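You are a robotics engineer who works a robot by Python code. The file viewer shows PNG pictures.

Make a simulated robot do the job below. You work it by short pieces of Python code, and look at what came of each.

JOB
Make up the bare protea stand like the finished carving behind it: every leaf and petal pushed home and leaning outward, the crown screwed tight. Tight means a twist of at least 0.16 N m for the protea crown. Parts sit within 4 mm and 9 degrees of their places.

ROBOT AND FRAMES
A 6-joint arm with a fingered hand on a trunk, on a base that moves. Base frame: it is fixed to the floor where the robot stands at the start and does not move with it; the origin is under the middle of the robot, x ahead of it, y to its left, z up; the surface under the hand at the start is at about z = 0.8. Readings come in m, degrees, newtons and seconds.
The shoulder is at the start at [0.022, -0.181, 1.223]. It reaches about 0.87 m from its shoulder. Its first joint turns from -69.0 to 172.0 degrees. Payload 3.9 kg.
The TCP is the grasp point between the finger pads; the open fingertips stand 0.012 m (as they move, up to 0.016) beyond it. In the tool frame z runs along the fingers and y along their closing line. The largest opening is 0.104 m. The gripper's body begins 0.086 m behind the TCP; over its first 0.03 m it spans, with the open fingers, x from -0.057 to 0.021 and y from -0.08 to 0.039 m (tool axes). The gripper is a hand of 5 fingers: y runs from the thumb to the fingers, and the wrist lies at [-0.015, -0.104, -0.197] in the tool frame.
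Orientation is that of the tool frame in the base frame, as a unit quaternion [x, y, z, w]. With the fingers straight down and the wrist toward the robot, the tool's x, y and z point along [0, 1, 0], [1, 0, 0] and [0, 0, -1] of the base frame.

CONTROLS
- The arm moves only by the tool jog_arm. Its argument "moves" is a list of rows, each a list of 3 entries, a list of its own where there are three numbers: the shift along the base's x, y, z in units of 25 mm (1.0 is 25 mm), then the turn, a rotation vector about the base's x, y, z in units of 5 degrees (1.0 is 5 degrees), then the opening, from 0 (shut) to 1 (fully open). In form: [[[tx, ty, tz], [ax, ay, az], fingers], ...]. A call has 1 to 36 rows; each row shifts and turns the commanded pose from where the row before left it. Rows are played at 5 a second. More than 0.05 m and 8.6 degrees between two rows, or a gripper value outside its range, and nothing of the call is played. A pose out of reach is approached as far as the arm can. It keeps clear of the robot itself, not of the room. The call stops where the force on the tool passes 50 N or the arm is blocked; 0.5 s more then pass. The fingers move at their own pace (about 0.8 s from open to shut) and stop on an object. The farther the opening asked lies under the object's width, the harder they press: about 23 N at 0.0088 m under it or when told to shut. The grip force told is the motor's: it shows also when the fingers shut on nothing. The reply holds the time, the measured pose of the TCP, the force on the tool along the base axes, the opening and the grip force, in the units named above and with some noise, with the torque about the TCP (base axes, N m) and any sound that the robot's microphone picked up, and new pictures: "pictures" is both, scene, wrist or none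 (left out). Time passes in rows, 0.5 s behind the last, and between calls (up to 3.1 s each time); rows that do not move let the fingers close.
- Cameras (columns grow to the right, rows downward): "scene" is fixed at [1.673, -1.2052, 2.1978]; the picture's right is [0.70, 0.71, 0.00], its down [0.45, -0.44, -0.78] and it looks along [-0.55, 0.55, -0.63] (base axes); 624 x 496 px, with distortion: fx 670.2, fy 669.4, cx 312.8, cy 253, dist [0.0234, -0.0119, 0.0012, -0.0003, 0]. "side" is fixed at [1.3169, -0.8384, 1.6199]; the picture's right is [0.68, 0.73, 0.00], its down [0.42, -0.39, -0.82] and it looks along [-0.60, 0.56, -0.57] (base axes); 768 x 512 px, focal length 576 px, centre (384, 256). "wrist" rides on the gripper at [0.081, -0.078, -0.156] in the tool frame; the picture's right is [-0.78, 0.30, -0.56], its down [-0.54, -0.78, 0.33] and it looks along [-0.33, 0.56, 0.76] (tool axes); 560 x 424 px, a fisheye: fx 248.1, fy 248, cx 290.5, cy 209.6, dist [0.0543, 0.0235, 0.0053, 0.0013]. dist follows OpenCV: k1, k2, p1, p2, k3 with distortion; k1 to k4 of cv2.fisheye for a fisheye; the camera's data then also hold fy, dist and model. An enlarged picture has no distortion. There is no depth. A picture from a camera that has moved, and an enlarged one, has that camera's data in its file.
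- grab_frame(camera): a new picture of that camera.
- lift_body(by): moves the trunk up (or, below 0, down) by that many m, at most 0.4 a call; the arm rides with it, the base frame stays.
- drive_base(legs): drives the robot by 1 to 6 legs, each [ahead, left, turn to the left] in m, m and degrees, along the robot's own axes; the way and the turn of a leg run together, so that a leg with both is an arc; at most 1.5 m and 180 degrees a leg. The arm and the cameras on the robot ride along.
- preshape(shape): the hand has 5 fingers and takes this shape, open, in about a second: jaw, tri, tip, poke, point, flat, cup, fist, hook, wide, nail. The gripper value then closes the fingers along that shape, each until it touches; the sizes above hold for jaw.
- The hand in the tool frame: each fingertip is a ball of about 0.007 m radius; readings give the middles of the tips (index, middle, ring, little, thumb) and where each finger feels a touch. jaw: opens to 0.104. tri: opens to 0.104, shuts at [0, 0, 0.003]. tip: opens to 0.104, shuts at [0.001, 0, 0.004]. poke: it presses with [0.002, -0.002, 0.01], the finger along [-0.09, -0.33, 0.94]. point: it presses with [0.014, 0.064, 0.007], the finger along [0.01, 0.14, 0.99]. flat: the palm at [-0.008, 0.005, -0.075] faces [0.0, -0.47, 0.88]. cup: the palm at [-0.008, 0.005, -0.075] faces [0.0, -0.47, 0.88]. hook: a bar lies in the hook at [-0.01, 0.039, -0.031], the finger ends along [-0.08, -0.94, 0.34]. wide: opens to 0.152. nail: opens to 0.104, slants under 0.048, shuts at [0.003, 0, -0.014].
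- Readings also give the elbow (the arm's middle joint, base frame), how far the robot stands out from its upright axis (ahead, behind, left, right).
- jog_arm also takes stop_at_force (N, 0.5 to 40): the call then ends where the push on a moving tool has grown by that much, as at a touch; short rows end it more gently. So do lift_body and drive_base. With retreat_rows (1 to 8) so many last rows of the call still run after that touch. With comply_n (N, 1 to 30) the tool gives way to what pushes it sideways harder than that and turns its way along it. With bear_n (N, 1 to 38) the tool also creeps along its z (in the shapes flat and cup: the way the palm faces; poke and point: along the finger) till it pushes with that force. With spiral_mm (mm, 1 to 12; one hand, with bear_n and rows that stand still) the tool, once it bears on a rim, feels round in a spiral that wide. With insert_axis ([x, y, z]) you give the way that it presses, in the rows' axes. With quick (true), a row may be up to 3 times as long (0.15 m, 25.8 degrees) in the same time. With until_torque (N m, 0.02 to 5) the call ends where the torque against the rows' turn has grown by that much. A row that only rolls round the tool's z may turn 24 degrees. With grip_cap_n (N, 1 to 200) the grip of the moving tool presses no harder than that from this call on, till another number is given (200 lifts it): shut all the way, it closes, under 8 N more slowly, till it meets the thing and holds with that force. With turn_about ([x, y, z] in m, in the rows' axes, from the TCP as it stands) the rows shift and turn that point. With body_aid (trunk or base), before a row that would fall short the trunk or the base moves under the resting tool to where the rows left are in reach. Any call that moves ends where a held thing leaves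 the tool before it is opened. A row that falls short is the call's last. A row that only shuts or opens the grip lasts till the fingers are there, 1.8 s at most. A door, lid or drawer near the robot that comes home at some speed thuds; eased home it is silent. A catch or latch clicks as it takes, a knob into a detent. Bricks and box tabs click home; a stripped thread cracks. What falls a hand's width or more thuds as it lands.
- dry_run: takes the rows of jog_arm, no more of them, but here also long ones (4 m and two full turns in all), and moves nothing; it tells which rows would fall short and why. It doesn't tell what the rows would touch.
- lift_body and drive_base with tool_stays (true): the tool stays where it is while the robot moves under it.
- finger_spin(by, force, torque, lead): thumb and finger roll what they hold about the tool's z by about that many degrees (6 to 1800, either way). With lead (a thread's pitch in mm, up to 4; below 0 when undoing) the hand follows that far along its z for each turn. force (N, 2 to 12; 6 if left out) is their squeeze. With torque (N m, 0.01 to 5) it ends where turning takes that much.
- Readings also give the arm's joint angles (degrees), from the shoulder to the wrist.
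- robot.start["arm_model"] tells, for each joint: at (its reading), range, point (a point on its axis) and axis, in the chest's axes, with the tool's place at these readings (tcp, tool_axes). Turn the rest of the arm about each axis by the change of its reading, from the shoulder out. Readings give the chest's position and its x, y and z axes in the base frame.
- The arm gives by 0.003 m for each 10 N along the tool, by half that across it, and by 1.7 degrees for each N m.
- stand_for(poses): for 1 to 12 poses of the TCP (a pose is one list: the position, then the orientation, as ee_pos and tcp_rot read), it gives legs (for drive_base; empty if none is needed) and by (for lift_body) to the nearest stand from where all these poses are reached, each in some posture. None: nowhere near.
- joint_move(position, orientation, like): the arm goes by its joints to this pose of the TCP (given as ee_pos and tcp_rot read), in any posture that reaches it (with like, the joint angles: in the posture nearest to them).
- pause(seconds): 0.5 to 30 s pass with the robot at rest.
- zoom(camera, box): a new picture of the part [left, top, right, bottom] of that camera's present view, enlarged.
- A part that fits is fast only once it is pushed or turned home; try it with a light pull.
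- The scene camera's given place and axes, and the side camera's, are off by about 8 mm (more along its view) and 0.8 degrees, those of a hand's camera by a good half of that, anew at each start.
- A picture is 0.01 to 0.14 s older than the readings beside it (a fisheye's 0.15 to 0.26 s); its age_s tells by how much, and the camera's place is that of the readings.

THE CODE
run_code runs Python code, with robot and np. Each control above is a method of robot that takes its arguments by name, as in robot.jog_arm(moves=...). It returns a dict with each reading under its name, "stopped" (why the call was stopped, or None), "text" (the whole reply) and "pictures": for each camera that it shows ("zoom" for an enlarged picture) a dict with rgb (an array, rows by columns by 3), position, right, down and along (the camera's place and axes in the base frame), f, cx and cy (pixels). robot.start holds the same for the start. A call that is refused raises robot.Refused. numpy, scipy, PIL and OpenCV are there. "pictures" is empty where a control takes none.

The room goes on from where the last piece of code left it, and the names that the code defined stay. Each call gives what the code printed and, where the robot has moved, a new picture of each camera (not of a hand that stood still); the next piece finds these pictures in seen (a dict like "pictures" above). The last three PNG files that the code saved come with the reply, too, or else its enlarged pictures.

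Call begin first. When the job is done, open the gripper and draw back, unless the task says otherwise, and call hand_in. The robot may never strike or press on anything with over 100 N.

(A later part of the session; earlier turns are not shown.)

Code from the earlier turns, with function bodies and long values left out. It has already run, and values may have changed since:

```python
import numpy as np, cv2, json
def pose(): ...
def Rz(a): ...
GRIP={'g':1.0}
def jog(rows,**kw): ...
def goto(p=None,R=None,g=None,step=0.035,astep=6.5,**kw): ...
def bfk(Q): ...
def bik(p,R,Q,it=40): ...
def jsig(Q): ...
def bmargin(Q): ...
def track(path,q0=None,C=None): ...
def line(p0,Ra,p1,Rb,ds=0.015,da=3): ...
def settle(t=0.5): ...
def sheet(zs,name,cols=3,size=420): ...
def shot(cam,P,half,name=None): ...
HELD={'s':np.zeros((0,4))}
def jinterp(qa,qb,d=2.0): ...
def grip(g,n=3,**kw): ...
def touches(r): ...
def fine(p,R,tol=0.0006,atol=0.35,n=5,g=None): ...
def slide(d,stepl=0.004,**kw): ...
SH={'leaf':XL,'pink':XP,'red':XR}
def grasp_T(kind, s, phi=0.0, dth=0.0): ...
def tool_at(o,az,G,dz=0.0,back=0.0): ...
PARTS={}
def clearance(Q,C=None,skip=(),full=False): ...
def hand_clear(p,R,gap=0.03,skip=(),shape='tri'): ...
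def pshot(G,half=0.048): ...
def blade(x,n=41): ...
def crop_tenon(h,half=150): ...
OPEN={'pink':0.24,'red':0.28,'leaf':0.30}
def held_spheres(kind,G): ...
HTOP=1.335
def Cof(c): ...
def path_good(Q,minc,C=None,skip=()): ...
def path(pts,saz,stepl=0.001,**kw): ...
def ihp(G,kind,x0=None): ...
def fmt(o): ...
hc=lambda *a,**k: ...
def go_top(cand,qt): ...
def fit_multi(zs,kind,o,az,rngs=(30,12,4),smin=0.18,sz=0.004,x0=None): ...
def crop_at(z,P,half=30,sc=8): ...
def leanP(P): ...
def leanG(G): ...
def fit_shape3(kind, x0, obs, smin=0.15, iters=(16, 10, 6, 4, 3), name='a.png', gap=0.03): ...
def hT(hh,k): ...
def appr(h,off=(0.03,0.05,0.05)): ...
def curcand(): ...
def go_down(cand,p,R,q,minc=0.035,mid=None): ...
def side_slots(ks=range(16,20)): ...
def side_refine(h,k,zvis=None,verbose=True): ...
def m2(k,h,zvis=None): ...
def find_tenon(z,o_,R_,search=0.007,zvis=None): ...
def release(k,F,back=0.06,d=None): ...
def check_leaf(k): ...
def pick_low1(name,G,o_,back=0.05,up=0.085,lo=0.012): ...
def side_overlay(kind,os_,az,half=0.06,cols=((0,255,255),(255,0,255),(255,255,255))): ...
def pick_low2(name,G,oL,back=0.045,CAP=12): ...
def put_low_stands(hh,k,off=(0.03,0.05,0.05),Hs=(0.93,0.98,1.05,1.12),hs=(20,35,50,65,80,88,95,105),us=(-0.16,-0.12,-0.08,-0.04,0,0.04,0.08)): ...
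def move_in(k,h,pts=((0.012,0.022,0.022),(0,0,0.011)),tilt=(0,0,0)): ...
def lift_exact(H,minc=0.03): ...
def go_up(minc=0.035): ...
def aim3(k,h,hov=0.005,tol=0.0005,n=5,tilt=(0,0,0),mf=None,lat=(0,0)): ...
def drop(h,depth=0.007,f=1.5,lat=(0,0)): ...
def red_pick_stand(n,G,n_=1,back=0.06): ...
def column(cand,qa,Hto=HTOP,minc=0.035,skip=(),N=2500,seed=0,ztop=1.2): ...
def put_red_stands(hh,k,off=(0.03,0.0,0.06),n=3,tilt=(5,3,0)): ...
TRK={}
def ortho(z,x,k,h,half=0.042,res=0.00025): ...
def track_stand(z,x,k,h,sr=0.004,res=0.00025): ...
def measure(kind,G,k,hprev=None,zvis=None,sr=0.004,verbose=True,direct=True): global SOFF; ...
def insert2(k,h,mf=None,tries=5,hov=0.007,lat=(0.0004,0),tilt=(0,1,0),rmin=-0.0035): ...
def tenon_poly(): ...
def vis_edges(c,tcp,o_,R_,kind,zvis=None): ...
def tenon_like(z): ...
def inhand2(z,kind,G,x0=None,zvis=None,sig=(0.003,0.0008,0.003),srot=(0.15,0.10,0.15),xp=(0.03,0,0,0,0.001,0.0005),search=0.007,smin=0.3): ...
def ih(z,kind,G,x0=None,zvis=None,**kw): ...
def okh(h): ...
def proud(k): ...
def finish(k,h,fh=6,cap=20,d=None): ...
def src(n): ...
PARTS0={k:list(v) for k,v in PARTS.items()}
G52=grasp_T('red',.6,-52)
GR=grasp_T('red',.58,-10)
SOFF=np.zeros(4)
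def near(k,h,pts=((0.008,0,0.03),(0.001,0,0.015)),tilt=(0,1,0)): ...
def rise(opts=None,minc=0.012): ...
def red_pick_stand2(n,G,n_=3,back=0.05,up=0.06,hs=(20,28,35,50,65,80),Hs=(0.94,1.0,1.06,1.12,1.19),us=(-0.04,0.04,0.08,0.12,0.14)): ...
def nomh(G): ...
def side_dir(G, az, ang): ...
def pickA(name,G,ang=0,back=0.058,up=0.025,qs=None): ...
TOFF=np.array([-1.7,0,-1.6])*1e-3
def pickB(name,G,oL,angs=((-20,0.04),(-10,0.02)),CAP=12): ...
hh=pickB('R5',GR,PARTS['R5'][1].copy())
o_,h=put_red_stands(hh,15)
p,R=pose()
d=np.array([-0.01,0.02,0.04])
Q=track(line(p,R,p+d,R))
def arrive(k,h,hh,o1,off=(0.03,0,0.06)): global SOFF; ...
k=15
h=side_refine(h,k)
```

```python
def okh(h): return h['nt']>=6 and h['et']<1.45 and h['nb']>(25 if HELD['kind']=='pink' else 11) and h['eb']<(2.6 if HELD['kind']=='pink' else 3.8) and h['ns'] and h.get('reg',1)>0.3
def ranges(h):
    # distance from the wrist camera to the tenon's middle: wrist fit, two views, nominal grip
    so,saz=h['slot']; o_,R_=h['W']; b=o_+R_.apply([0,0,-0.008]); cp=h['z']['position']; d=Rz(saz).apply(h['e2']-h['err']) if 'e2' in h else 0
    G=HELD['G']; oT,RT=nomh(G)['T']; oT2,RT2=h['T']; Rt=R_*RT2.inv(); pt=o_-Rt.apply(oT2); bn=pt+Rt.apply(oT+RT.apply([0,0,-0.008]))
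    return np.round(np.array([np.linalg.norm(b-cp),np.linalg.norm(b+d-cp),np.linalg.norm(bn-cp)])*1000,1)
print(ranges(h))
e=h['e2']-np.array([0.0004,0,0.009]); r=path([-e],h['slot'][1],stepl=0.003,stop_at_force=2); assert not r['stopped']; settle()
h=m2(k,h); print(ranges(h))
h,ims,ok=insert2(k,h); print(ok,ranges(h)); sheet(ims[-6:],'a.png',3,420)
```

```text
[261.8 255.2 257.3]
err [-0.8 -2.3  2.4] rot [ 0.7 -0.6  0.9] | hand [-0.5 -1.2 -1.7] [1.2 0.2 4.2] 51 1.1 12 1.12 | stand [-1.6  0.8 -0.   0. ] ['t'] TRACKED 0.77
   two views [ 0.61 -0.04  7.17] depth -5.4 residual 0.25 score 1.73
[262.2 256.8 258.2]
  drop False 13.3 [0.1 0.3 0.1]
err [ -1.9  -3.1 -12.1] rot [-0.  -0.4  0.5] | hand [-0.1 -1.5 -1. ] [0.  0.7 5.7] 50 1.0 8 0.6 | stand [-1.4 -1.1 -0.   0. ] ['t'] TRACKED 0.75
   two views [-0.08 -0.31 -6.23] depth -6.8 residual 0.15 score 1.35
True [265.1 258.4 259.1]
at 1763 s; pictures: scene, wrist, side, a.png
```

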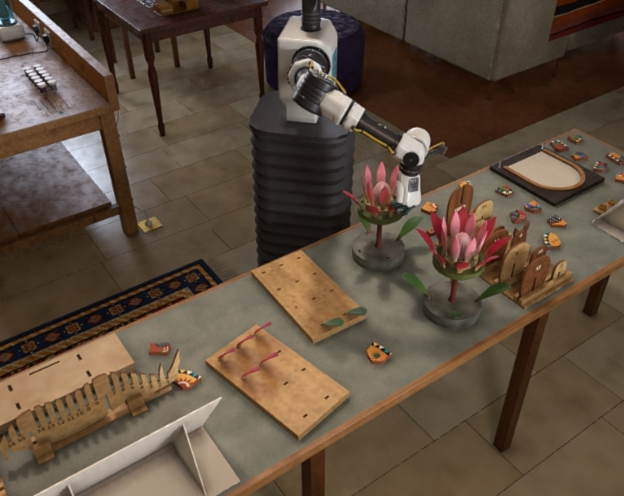

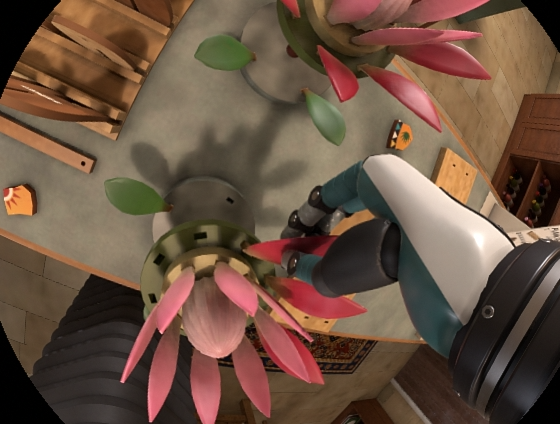

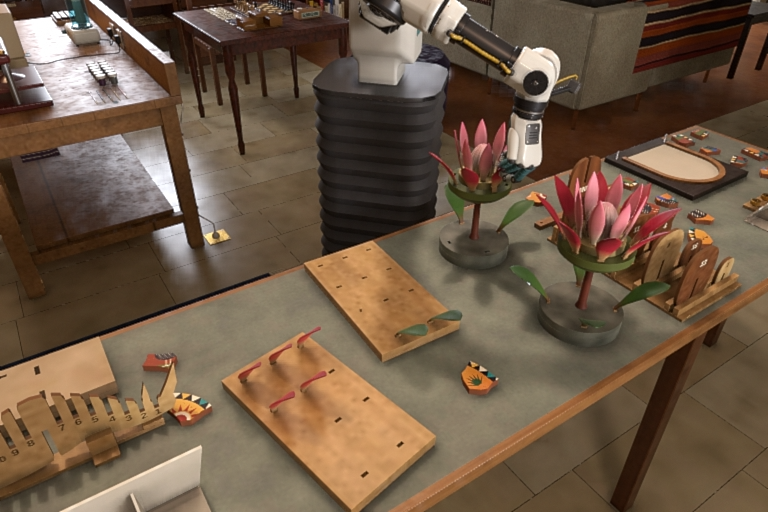

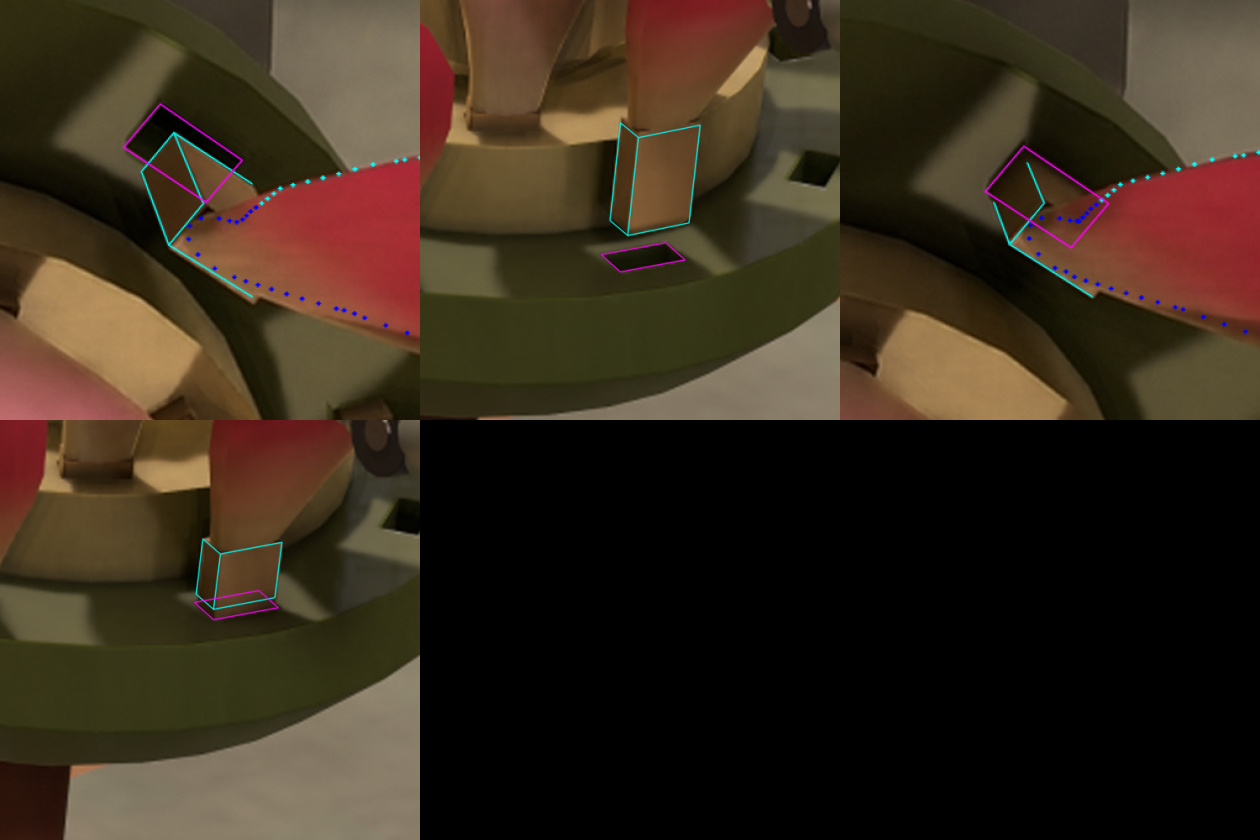

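```python
p,R=pose(); d=-R.apply([0,0,0.05]); print(hand_clear(p+d-[0,0,0.009],R,gap=0.028))
ims=finish(k,h,d=d); sheet(ims,'a.png',4,400)
```

```text
[(0.0242, 'M10'), (0.0409, 'P6'), (0.0439, 'P0')]
  home 5.1:[0.6, 0.0, 0.0] 6.9:[0.1, 0.2, 0.3] 6.6:[0.2, 0.2, 0.0] 8.8:[1.1, 0.3, 0.7] 10.7:[1.2, 0.2, 1.4] 11.1:[1.9, 0.1, 4.5] 11.3:[2.8, -0.2, 6.3]
  retreat [0.8 0.9 2.6] [(0.0189, 'P0'), (0.0195, 'P6'), (0.0224, 'M10')]
  seat [ 2.  -1.3  0.1  0.4  0.2  1.6] [63] 0.55
at 1780 s; pictures: scene, wrist, side, a.png
```

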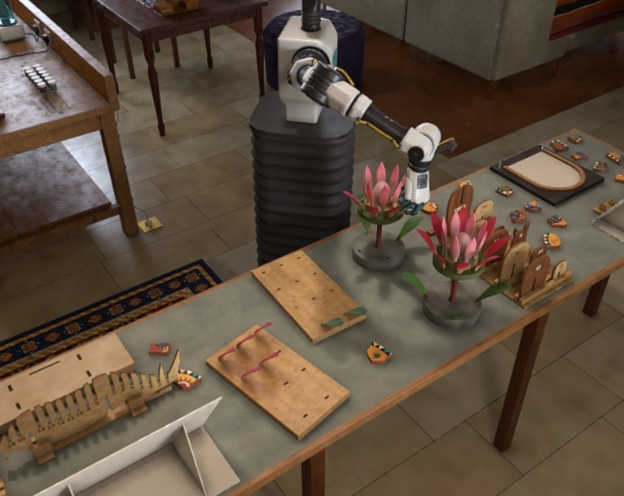

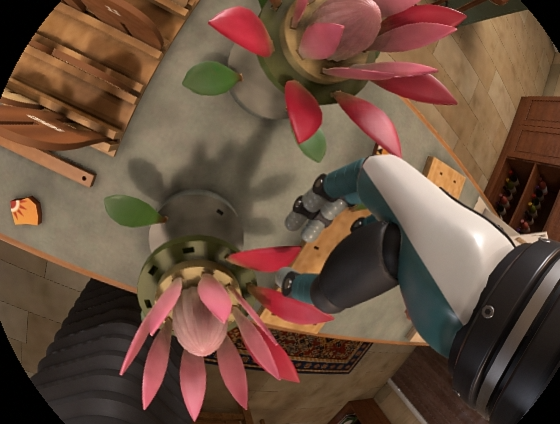

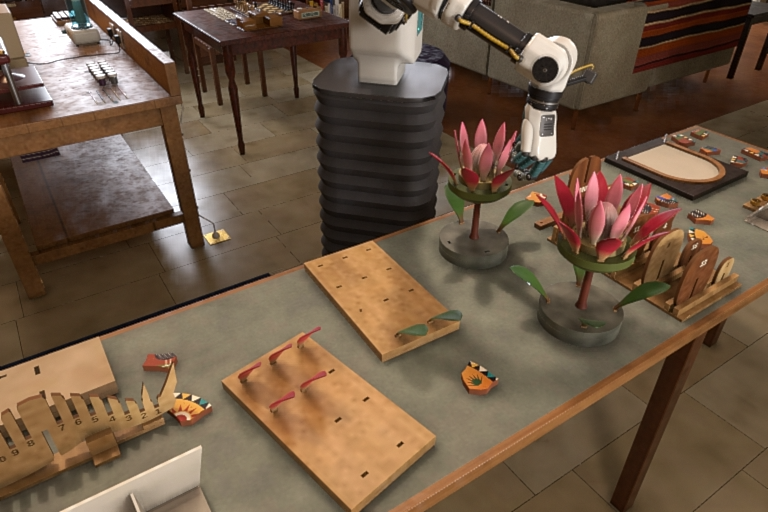

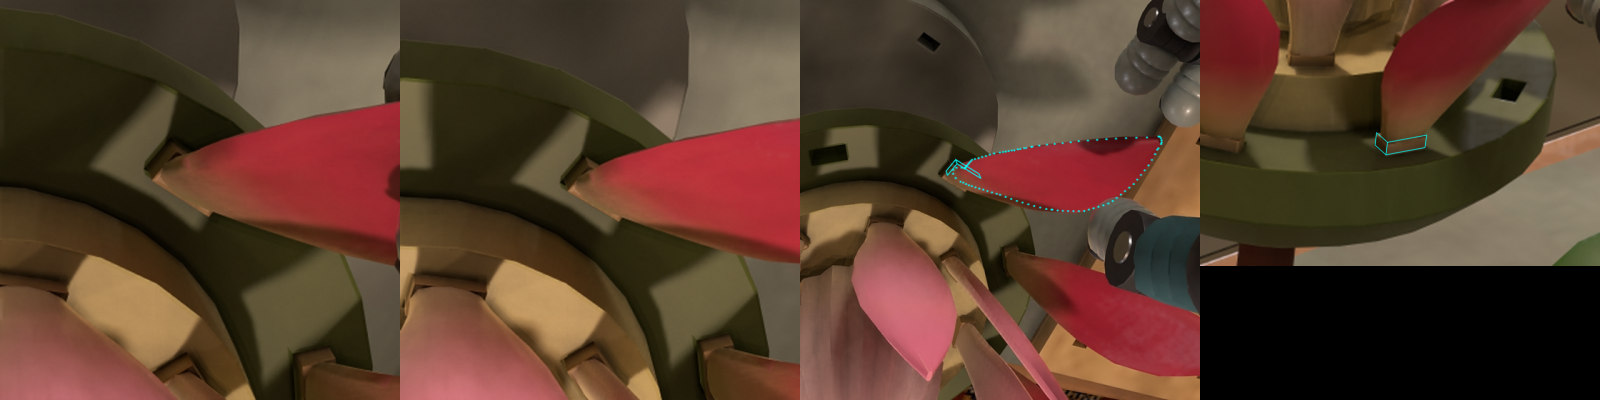

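```python
rise()
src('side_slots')
G25=grasp_T('red',.6,-25); G35=grasp_T('red',.6,-35)
for G_,nm in ((G25,'-25'),(G35,'-35')):
    print('R4',nm)
    for x in red_pick_stand2('R4',G_,2): print(fmt([x]))
    _,o,az=PARTS['R4']; print(hand_clear(*tool_at(o,az,leanG(G_)),gap=0.028,skip=['R4']))
sv=PARTS['R4'][1]; PARTS['R4'][1]=None
for G_,nm in ((G35,'-35'),(G52,'-52')):
    print('R3',nm)
    for x in red_pick_stand2('R3',G_,2): print(fmt([x]))
    _,o,az=PARTS['R3']; print(hand_clear(*tool_at(o,az,leanG(G_)),gap=0.028,skip=['R3']))
PARTS['R4'][1]=sv
```

```text
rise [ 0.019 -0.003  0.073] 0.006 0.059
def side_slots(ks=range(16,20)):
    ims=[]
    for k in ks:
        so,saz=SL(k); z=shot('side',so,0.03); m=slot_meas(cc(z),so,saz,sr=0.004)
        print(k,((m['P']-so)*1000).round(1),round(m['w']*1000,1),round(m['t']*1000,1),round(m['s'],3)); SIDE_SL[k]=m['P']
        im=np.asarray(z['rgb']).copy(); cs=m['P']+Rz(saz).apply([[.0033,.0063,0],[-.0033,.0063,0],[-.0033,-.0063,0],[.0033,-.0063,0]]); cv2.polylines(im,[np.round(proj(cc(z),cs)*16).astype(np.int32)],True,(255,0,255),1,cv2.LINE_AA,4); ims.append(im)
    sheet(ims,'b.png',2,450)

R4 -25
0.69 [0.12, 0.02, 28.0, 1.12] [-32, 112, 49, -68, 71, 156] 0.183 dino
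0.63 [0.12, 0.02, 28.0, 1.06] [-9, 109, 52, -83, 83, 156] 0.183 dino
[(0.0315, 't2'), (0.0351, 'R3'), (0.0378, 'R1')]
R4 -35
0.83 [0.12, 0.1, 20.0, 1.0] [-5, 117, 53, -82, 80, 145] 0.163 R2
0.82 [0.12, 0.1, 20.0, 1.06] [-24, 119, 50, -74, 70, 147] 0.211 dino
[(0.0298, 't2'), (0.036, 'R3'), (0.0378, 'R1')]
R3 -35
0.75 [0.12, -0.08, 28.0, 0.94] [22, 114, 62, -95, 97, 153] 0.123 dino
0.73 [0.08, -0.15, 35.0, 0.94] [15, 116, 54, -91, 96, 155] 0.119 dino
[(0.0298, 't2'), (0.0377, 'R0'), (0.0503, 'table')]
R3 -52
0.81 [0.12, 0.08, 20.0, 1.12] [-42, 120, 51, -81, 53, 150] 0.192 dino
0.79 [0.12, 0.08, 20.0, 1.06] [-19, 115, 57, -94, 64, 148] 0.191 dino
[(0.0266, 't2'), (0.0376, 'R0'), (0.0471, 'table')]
at 1784 s; pictures: scene, wrist, side
```

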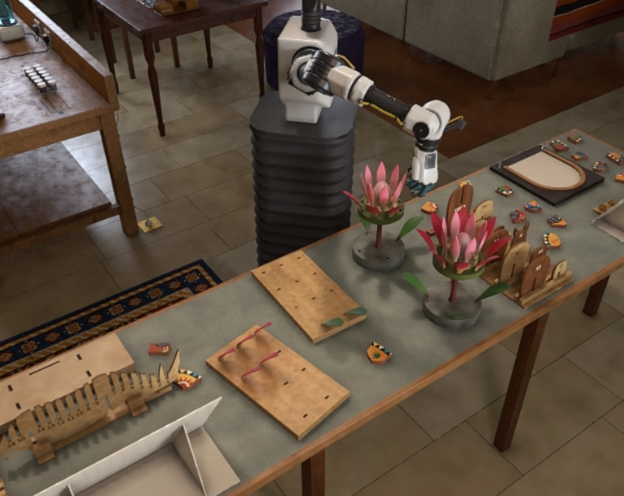

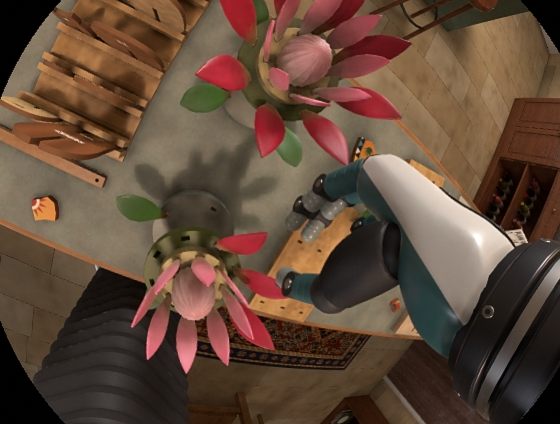

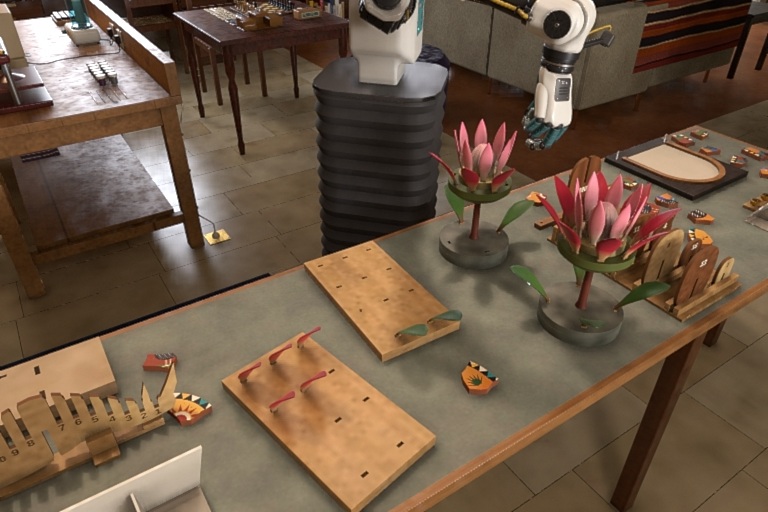

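```python
side_slots([8])
def toPick(name,G,o1,ang=0,back=0.058,up=0.025):
    kind,o,az=PARTS[name]; Gt=leanG(G); pg,Rg=tool_at(o+TOFF,az,Gt); d=side_dir(Gt,az,ang); s,c,q,a=o1
    if abs(GRIP['g']-OPEN[kind])>0.01: grip(OPEN[kind],2)
    go_up(); print('down',go_down(c,pg+d*back+[0,0,up+0.035],Rg,q)); return pickA(name,G,ang,back,up)
import functools
_column=column
def column(cand,qa,Hto=HTOP,minc=0.035,skip=(),N=2500,seed=0,ztop=1.2):
    rs=np.random.RandomState(seed); C=Cof(cand); Q0=qa+rs.randn(N,6)*np.array([22,14,24,22,18,18])*rs.uniform(0.2,1.3,(N,1)); Q0[0]=qa
    Q0=Q0[(bmargin(Q0)>10)&(Q0[:,1]>95)&(Q0[:,4]>15)]; P,Rm,_,_=bfk(Q0); Pw=C[0]+P@C[1].T; Rw=C[1]@Rm; Q=Q0.copy(); idx=np.where(Pw[:,2]+Hto-cand[3]>ztop)[0]; steps=[]
    for Hh in np.linspace(cand[3],Hto,max(3,int((Hto-cand[3])/0.022)+1)):
        if len(idx)==0: return None
        Cp,Cr=Cof(cand[:3]+(Hh,)); pc=(Pw[idx]+[0,0,Hh-cand[3]]-Cp)@Cr; Qn,ok=bik(pc,Cr.T@Rw[idx],Q[idx],7)
        ok&=(bmargin(Qn)>10)&(jsig(Qn)>0.042)&(np.abs(Qn-Q[idx]).max(1)<15)&(Qn[:,1]>93)&(Qn[:,4]>15)&(Qn[:,2]>43); Q[idx]=Qn; idx=idx[ok]; steps.append((Q.copy(),(Cp,Cr)))
    ca=clearance(qa,C,skip)[0]
    for i in idx[np.argsort(np.linalg.norm(Q0[idx]-qa,axis=1))][:400]:
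        if path_good(jinterp(qa,Q0[i],2.5),min(minc,ca-0.002),C,skip) and all(clearance(Qs[i],Cc,skip)[0]>minc+0.008 for Qs,Cc in steps): return Q0[i],Q[i]
    return None
o4=red_pick_stand2('R4',G35,2)
fm=toPick('R4',G35,o4[1],ang=-10)
```

```text
8 [-1.   0.8  0. ] 12.7 6.6 0.025
down (0.04699005276043897, 'R4')
[(0.0251, 'R4'), (0.0606, 't2'), (0.0643, 'R2')] 23.0 0.059
[-1.6  7.3  5.1  1.   0.2  2.1] [72, 51] 0.5
at 1807 s; pictures: scene, wrist, side, b.png, a.png
```

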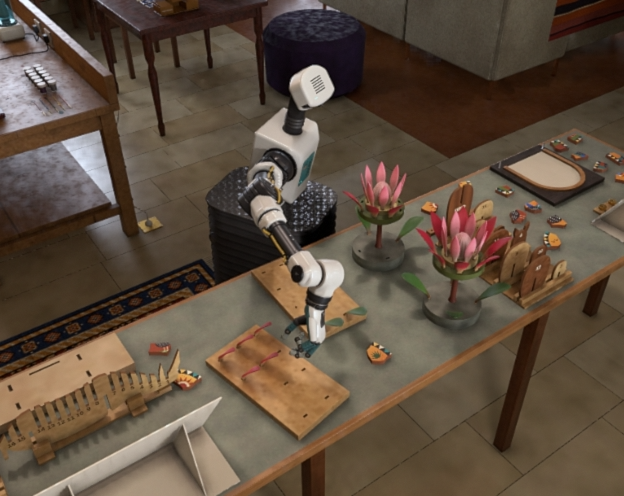

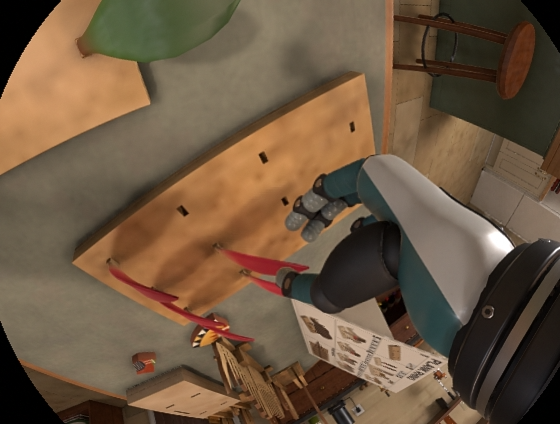

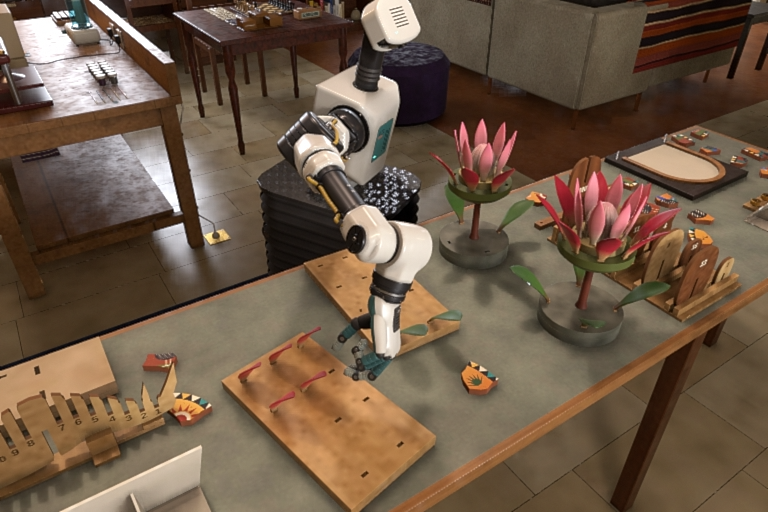

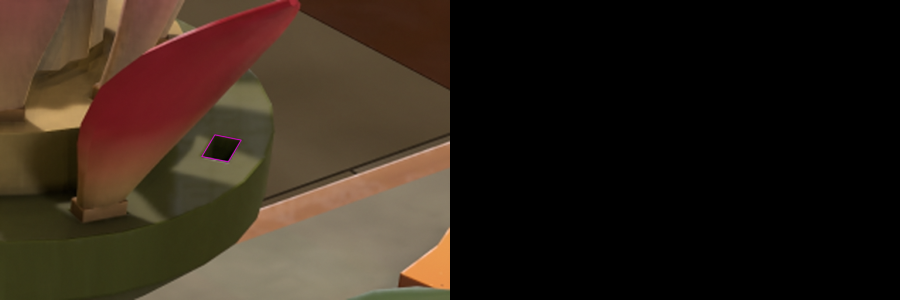

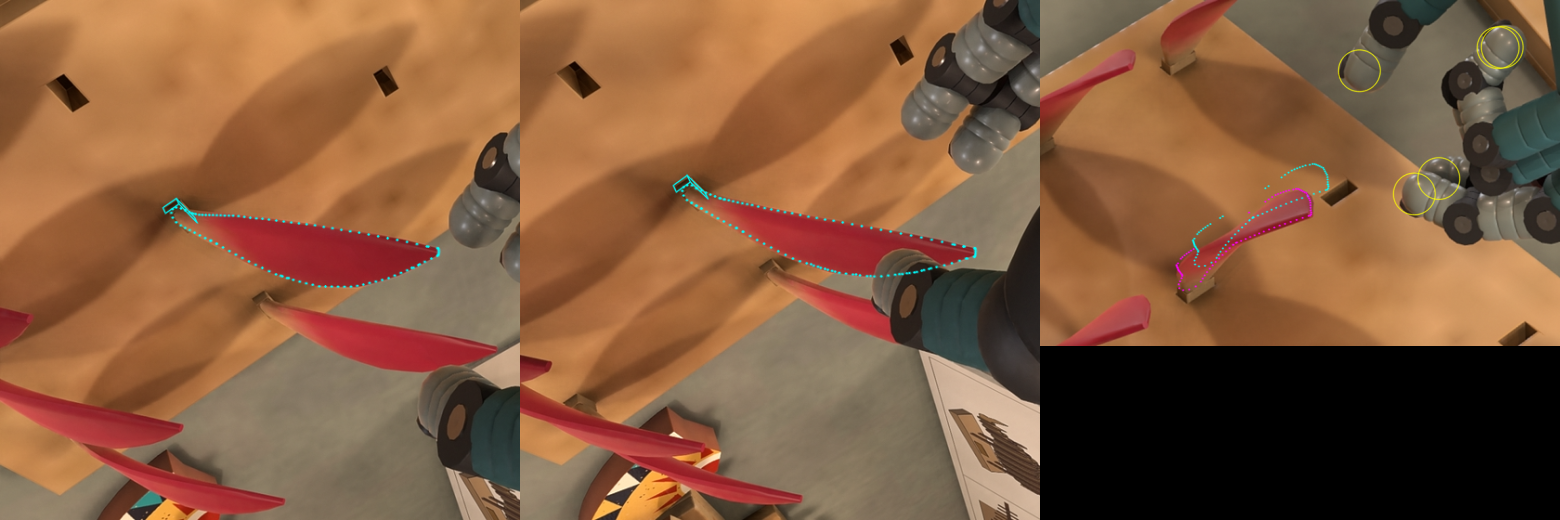

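```python
TOFF=np.array([-1.4,0.1,-1.4])*1e-3
hh=pickB('R4',G35,PARTS['R4'][1]+TOFF,angs=((-8,0.04),(-4,0.02)))
o_,h=put_red_stands(hh,8)
```

```text
in (0.048, 't2') 0.0155 25.6 0.058
  in (0.0378, 't2') 0.0123 26.8 0.055
  in (0.0263, 't2') -0.0045 26.8 0.052
  closed 0.0053 12.2 [-0.16, 0.05, 0.11] ['touch: [[0.0077, 0.0034, 0.0039], [-0.009, 0.004, 0.0023], -, -, [-0.0004, -0.0027, 0.0021]]']
  lift [(0.0194, 'R1'), (0.0305, 'R3'), (0.0347, 'table')]
  in hand [ 0.5 -0.3 -0.2] [0.1 0.3 0.7] 30 1.9 14 0.69
0.85 [-0.08, 0.55, 35.0, 1.12] [3, 115, 62, -91, 86, 144] 0.103 P4
0.85 [0.12, 0.02, 80.0, 1.34] [-37, 117, 83, -79, 76, -144] 0.206 crown2
0.83 [0.0, 0.7, 20.0, 1.34] [-40, 114, 67, -82, 50, 148] 0.121 P7
[(0.012493957600598779, 'P7'), (0.010914145826697436, 'P7'), (0.025873274120287542, 'P7')] (0.015, 'P7') (0.0421, 'P7')
at 1824 s; pictures: scene, wrist, side, a.png
```

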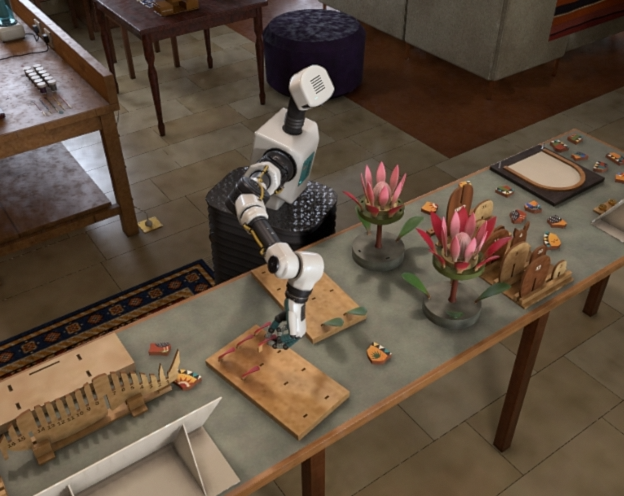

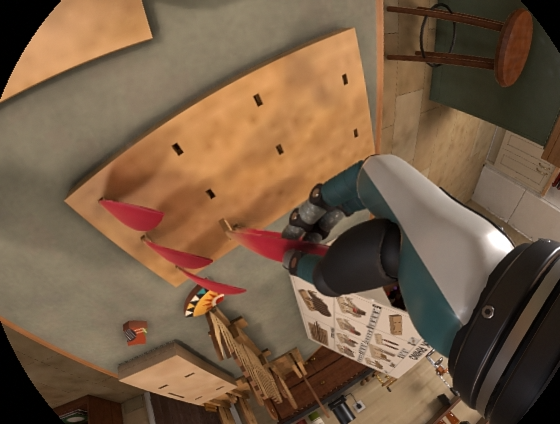

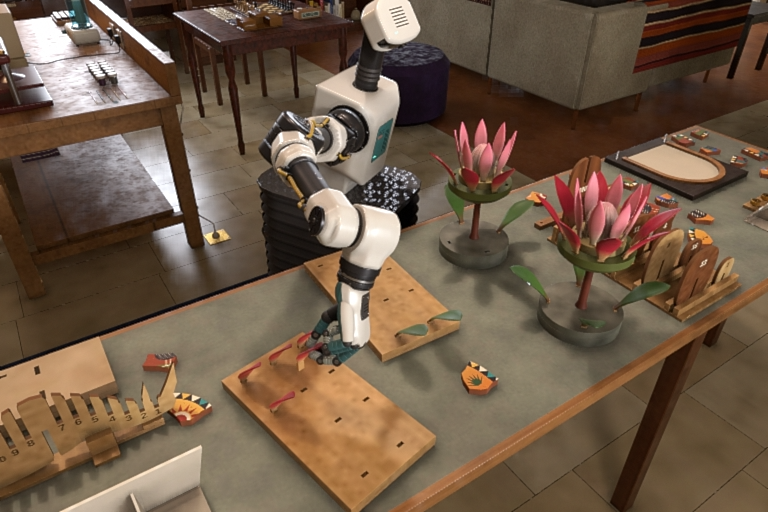

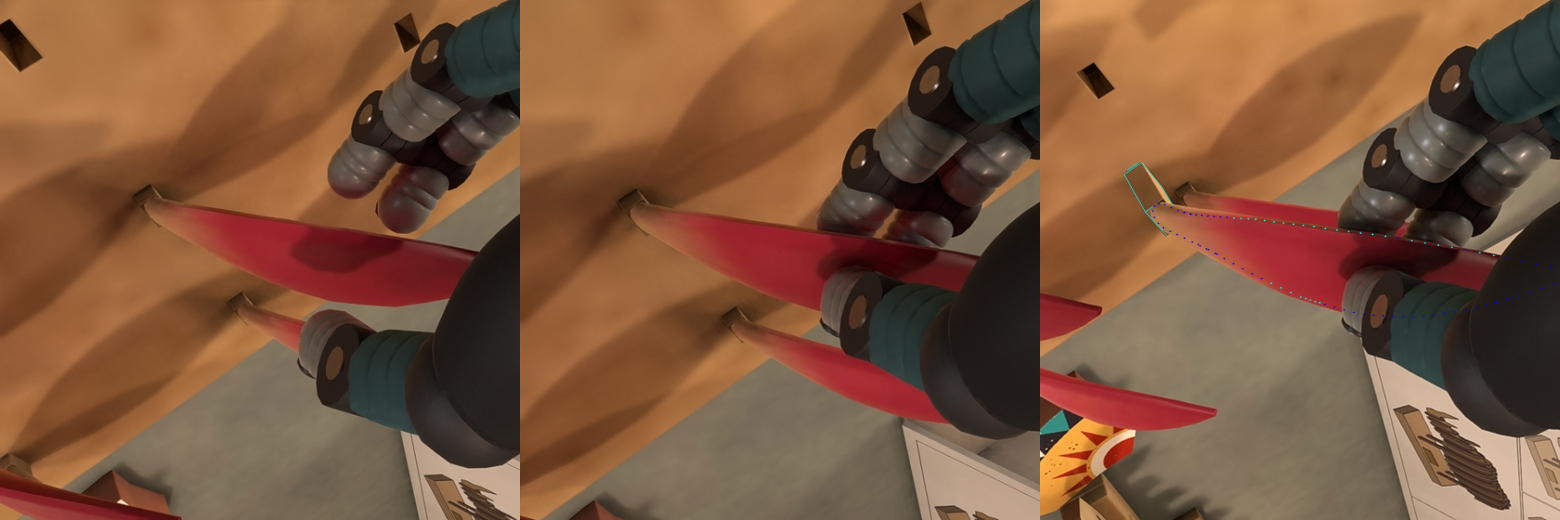

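```python
def clear_tray():
    p,R=pose(); best=None
    for d in ([0.01,0.01,0.045],[0.02,0.02,0.04],[0,0.02,0.045],[0,0,0.05],[0.02,0,0.045]):
        d=np.array(d)
        try: Q=track(line(p,R,p+d,R))
        except Exception: continue
        if Q is None or jsig(Q).min()<0.033 or Q[:,2].min()<30: continue
        sc=clearance(Q)[0]+0.3*clearance(Q[-1])[0]
        if best is None or sc>best[0]: best=(sc,d,clearance(Q))
    print('  clear',best[1],best[2]); assert best[2][0]>0.008; r=slide(best[1],0.008,stop_at_force=3); assert not r['stopped']; settle()
clear_tray()
k=8; h=arrive(k,h,hh,o_[1])
h=near(k,h); h=side_refine(h,k); print(ranges(h))
sheet([h['im'],crop_tenon(h,170),h['sim']],'a.png',3,520)
```

```text
clear [0.02 0.02 0.04] (0.01724441450785927, 'R1')
(0.02587325123657441, 'P7')
err [28.  -4.4 58.2] rot [-1.9 -0.2 -1.8] | hand [ 2.  -0.7  2.4] [0.2 0.6 1.5] 30 1.0 14 0.68 | stand [-1.1  2.3 -0.1  0. ] [8, 9] 
  move [(0.011, 'P7'), (0.0145, 'P6'), (0.0332, 'crown')]
err [ 7.5  1.8 31.5] rot [-0.4  1.7 -2.9] | hand [3.9 1.  3.7] [-1.   0.4  1.5] 36 1.3 16 0.32 | stand [-0.1  2.7 -0.   0. ] [8, 9] trk [-0.09  0.02] 0.60
  move [(0.0092, 'P7'), (0.0117, 'P6'), (0.0278, 'crown')]
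err [-0.  -0.5 16.4] rot [0.3 1.6 0.6] | hand [3.6 1.  3.1] [-1.2  0.2  0.3] 36 1.2 14 0.44 | stand [-0.9  1.8 -0.1  0. ] [8, 9] trk [-0.05 -0.09] 0.58
   two views [ 0.05 -0.05 16.85] depth -0.6 residual 0.12 score 1.5
[243.4 242.8 243.4]
at 1855 s; pictures: scene, wrist, side, a.png
```

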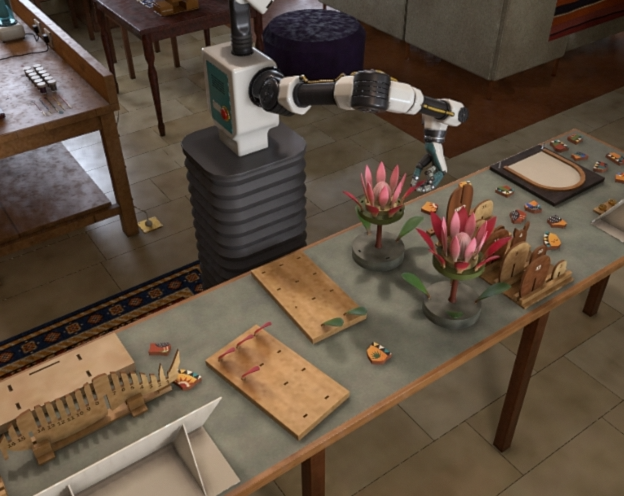

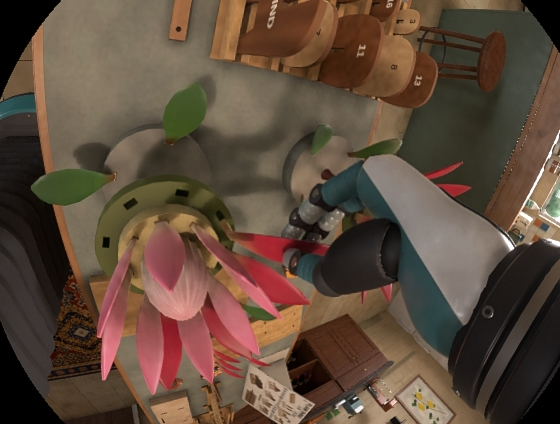

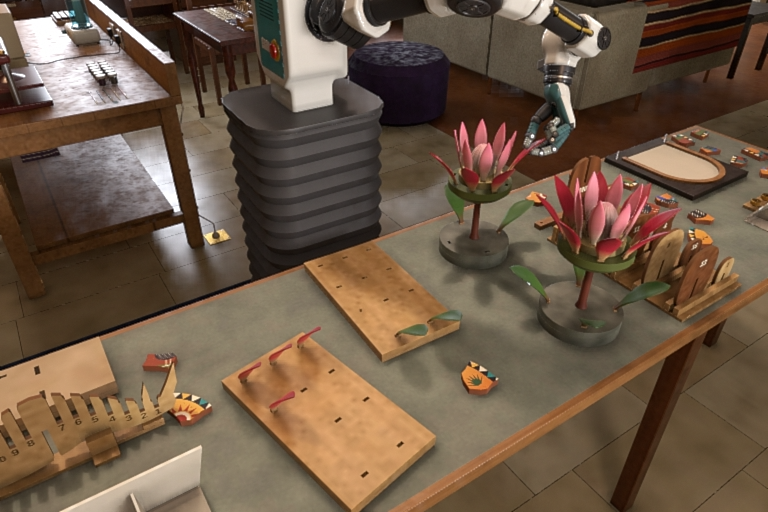

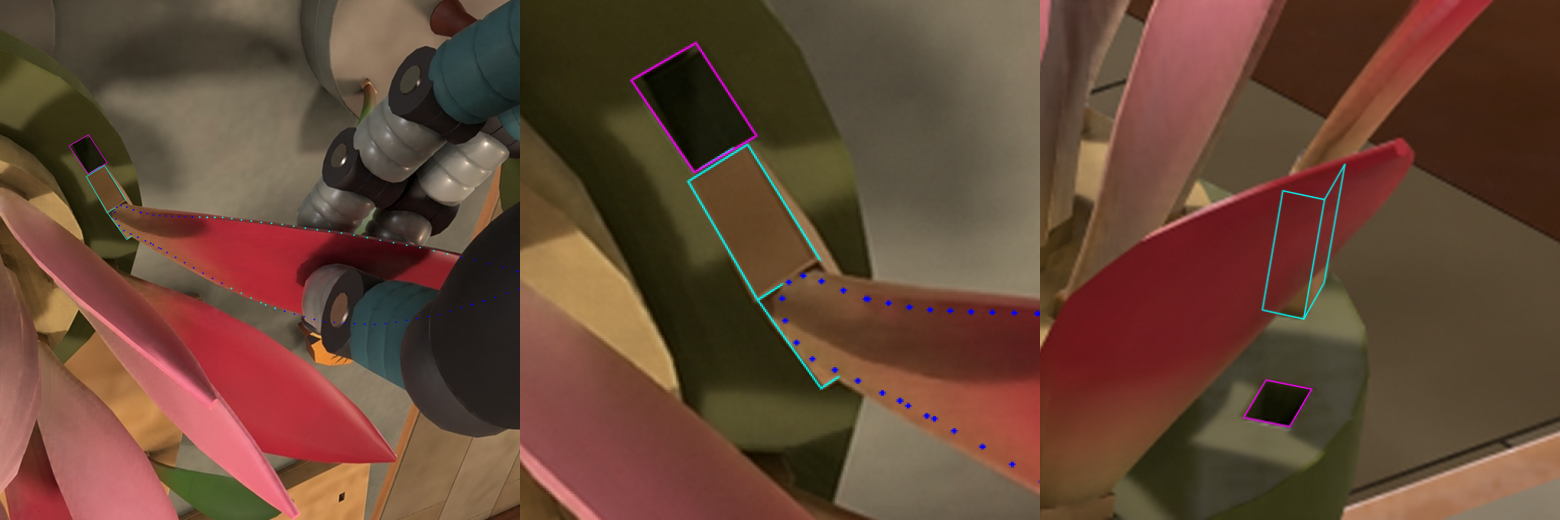

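```python
e=h['e2']-np.array([0.0004,0,0.009]); r=path([-e],h['slot'][1],stepl=0.003,stop_at_force=2); assert not r['stopped']; settle()
h1=m2(k,h); print(ranges(h1)); h['x']=np.zeros(6); h2=m2(k,h); print(ranges(h2))
sheet([crop_tenon(h1,170),h1['sim'],h1['im'],crop_tenon(h2,170),h2['sim'],h2['im']],'a.png',3,480)
```

```text
err [0.7 0.3 9.4] rot [ 0.6  2.1 -0.1] | hand [4.2 1.8 3.1] [-1.8  0.5  0.6] 34 1.2 16 0.72 | stand [-2.2  2.1 -0.1  0. ] ['t'] TRACKED 0.88
   two views [0.87 0.06 8.99] depth 0.4 residual 0.5 score 1.82
[242.2 242.6 242.4]
err [1.5 0.1 9. ] rot [0.4 1.1 2.3] | hand [2.5 0.1 2.2] [-0.5  0.1 -0.2] 30 0.8 16 0.78 | stand [-2.2  2.1 -0.1  0. ] ['t'] TRACKED 0.88
   two views [1.46 0.01 8.92] depth 0.1 residual 0.13 score 1.87
[242.5 242.7 242.4]
at 1856 s; pictures: scene, wrist, side, a.png
```

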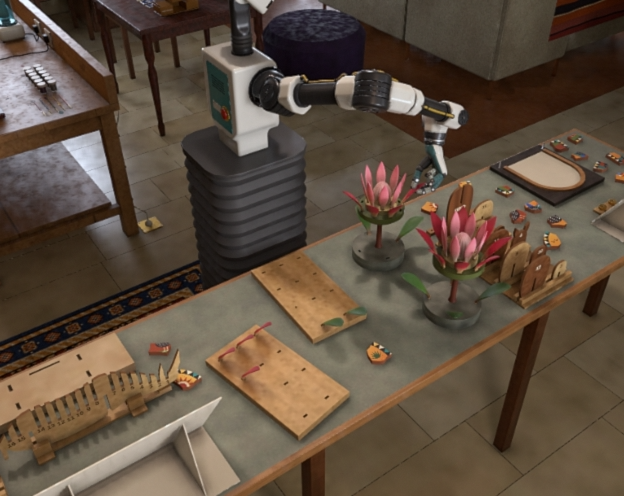

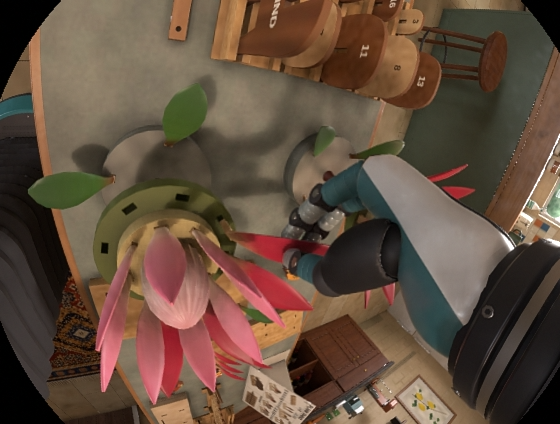

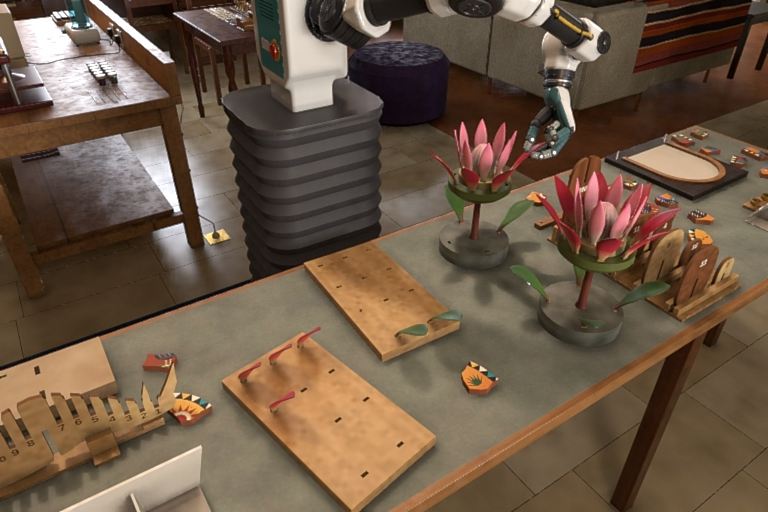

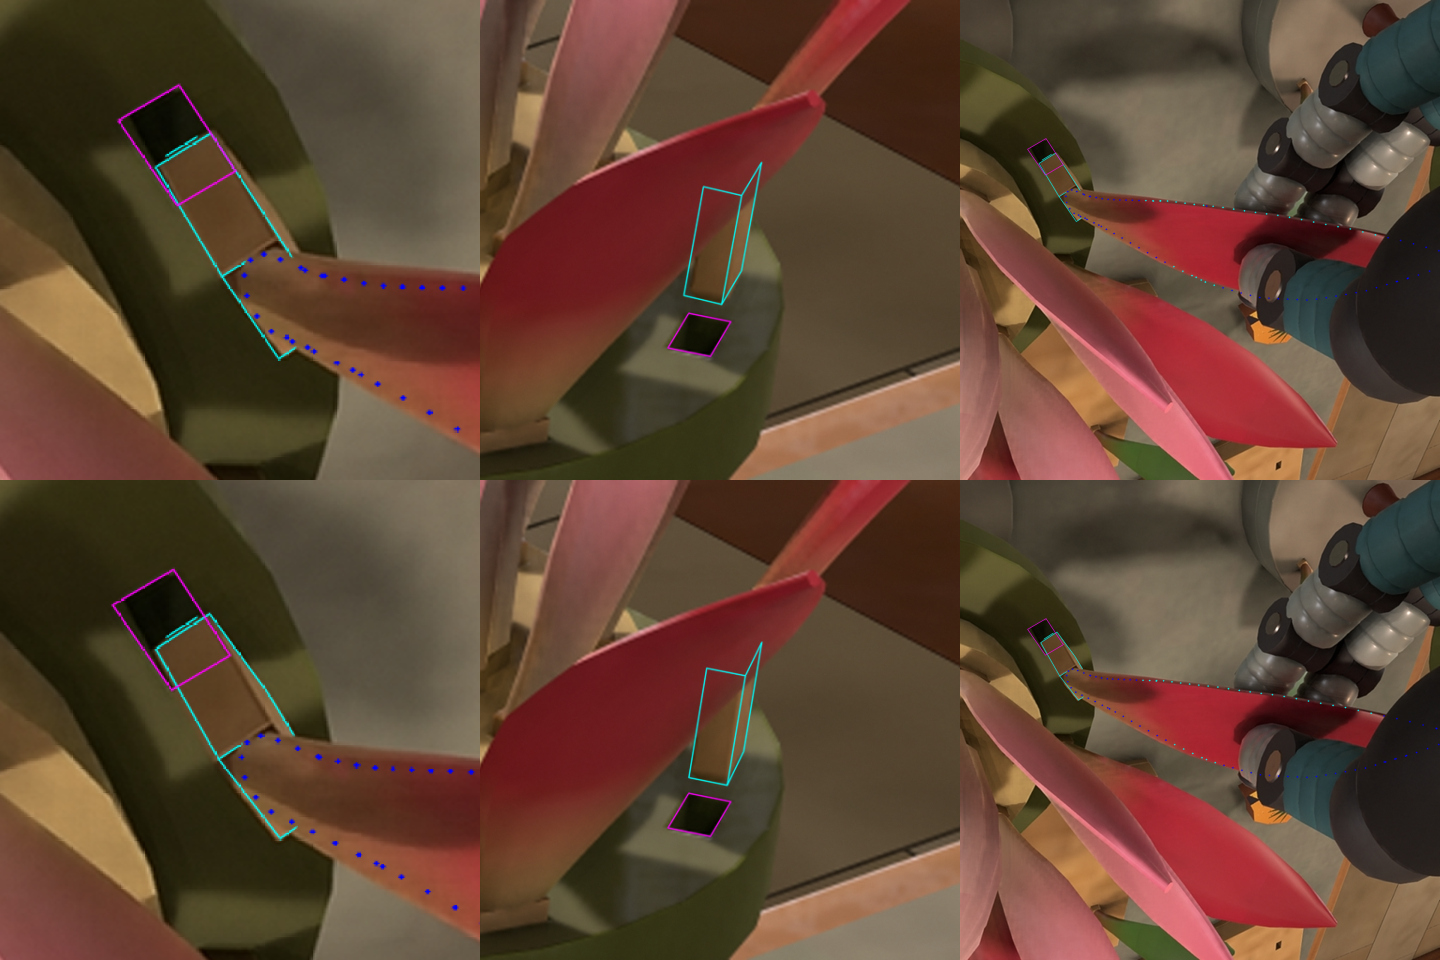

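```python
h,ims,ok=insert2(k,h2); print(ok,ranges(h)); sheet(ims[-6:],'a.png',3,420)
```

```text
err [ 0.8 -1.1  5.9] rot [0.1 0.3 0.7] | hand [ 2.1 -0.4  2.2] [-0.1  0.3  0.9] 30 1.1 14 0.59 | stand [-1.2  1.6 -0.1  0. ] ['t'] TRACKED 0.81
   two views [ 0.91 -0.05  7.15] depth -1.6 residual 0.18 score 1.88
  drop False 13.6 [0.2 0.3 0.1]
err [-0.4 -3.7 -8.7] rot [-1.6  0.5 -0.6] | hand [ 3.4 -0.9  3.7] [-0.3  0.6  2.4] 37 0.8 8 0.33 | stand [-0.1  2.7 -0.1  0. ] ['t'] TRACKED 0.81
   two views [-0.04 -0.69 -5.  ] depth -4.7 residual 0.11 score 1.47
True [245.5 240.8 241.7]
at 1863 s; pictures: scene, wrist, side, a.png
```

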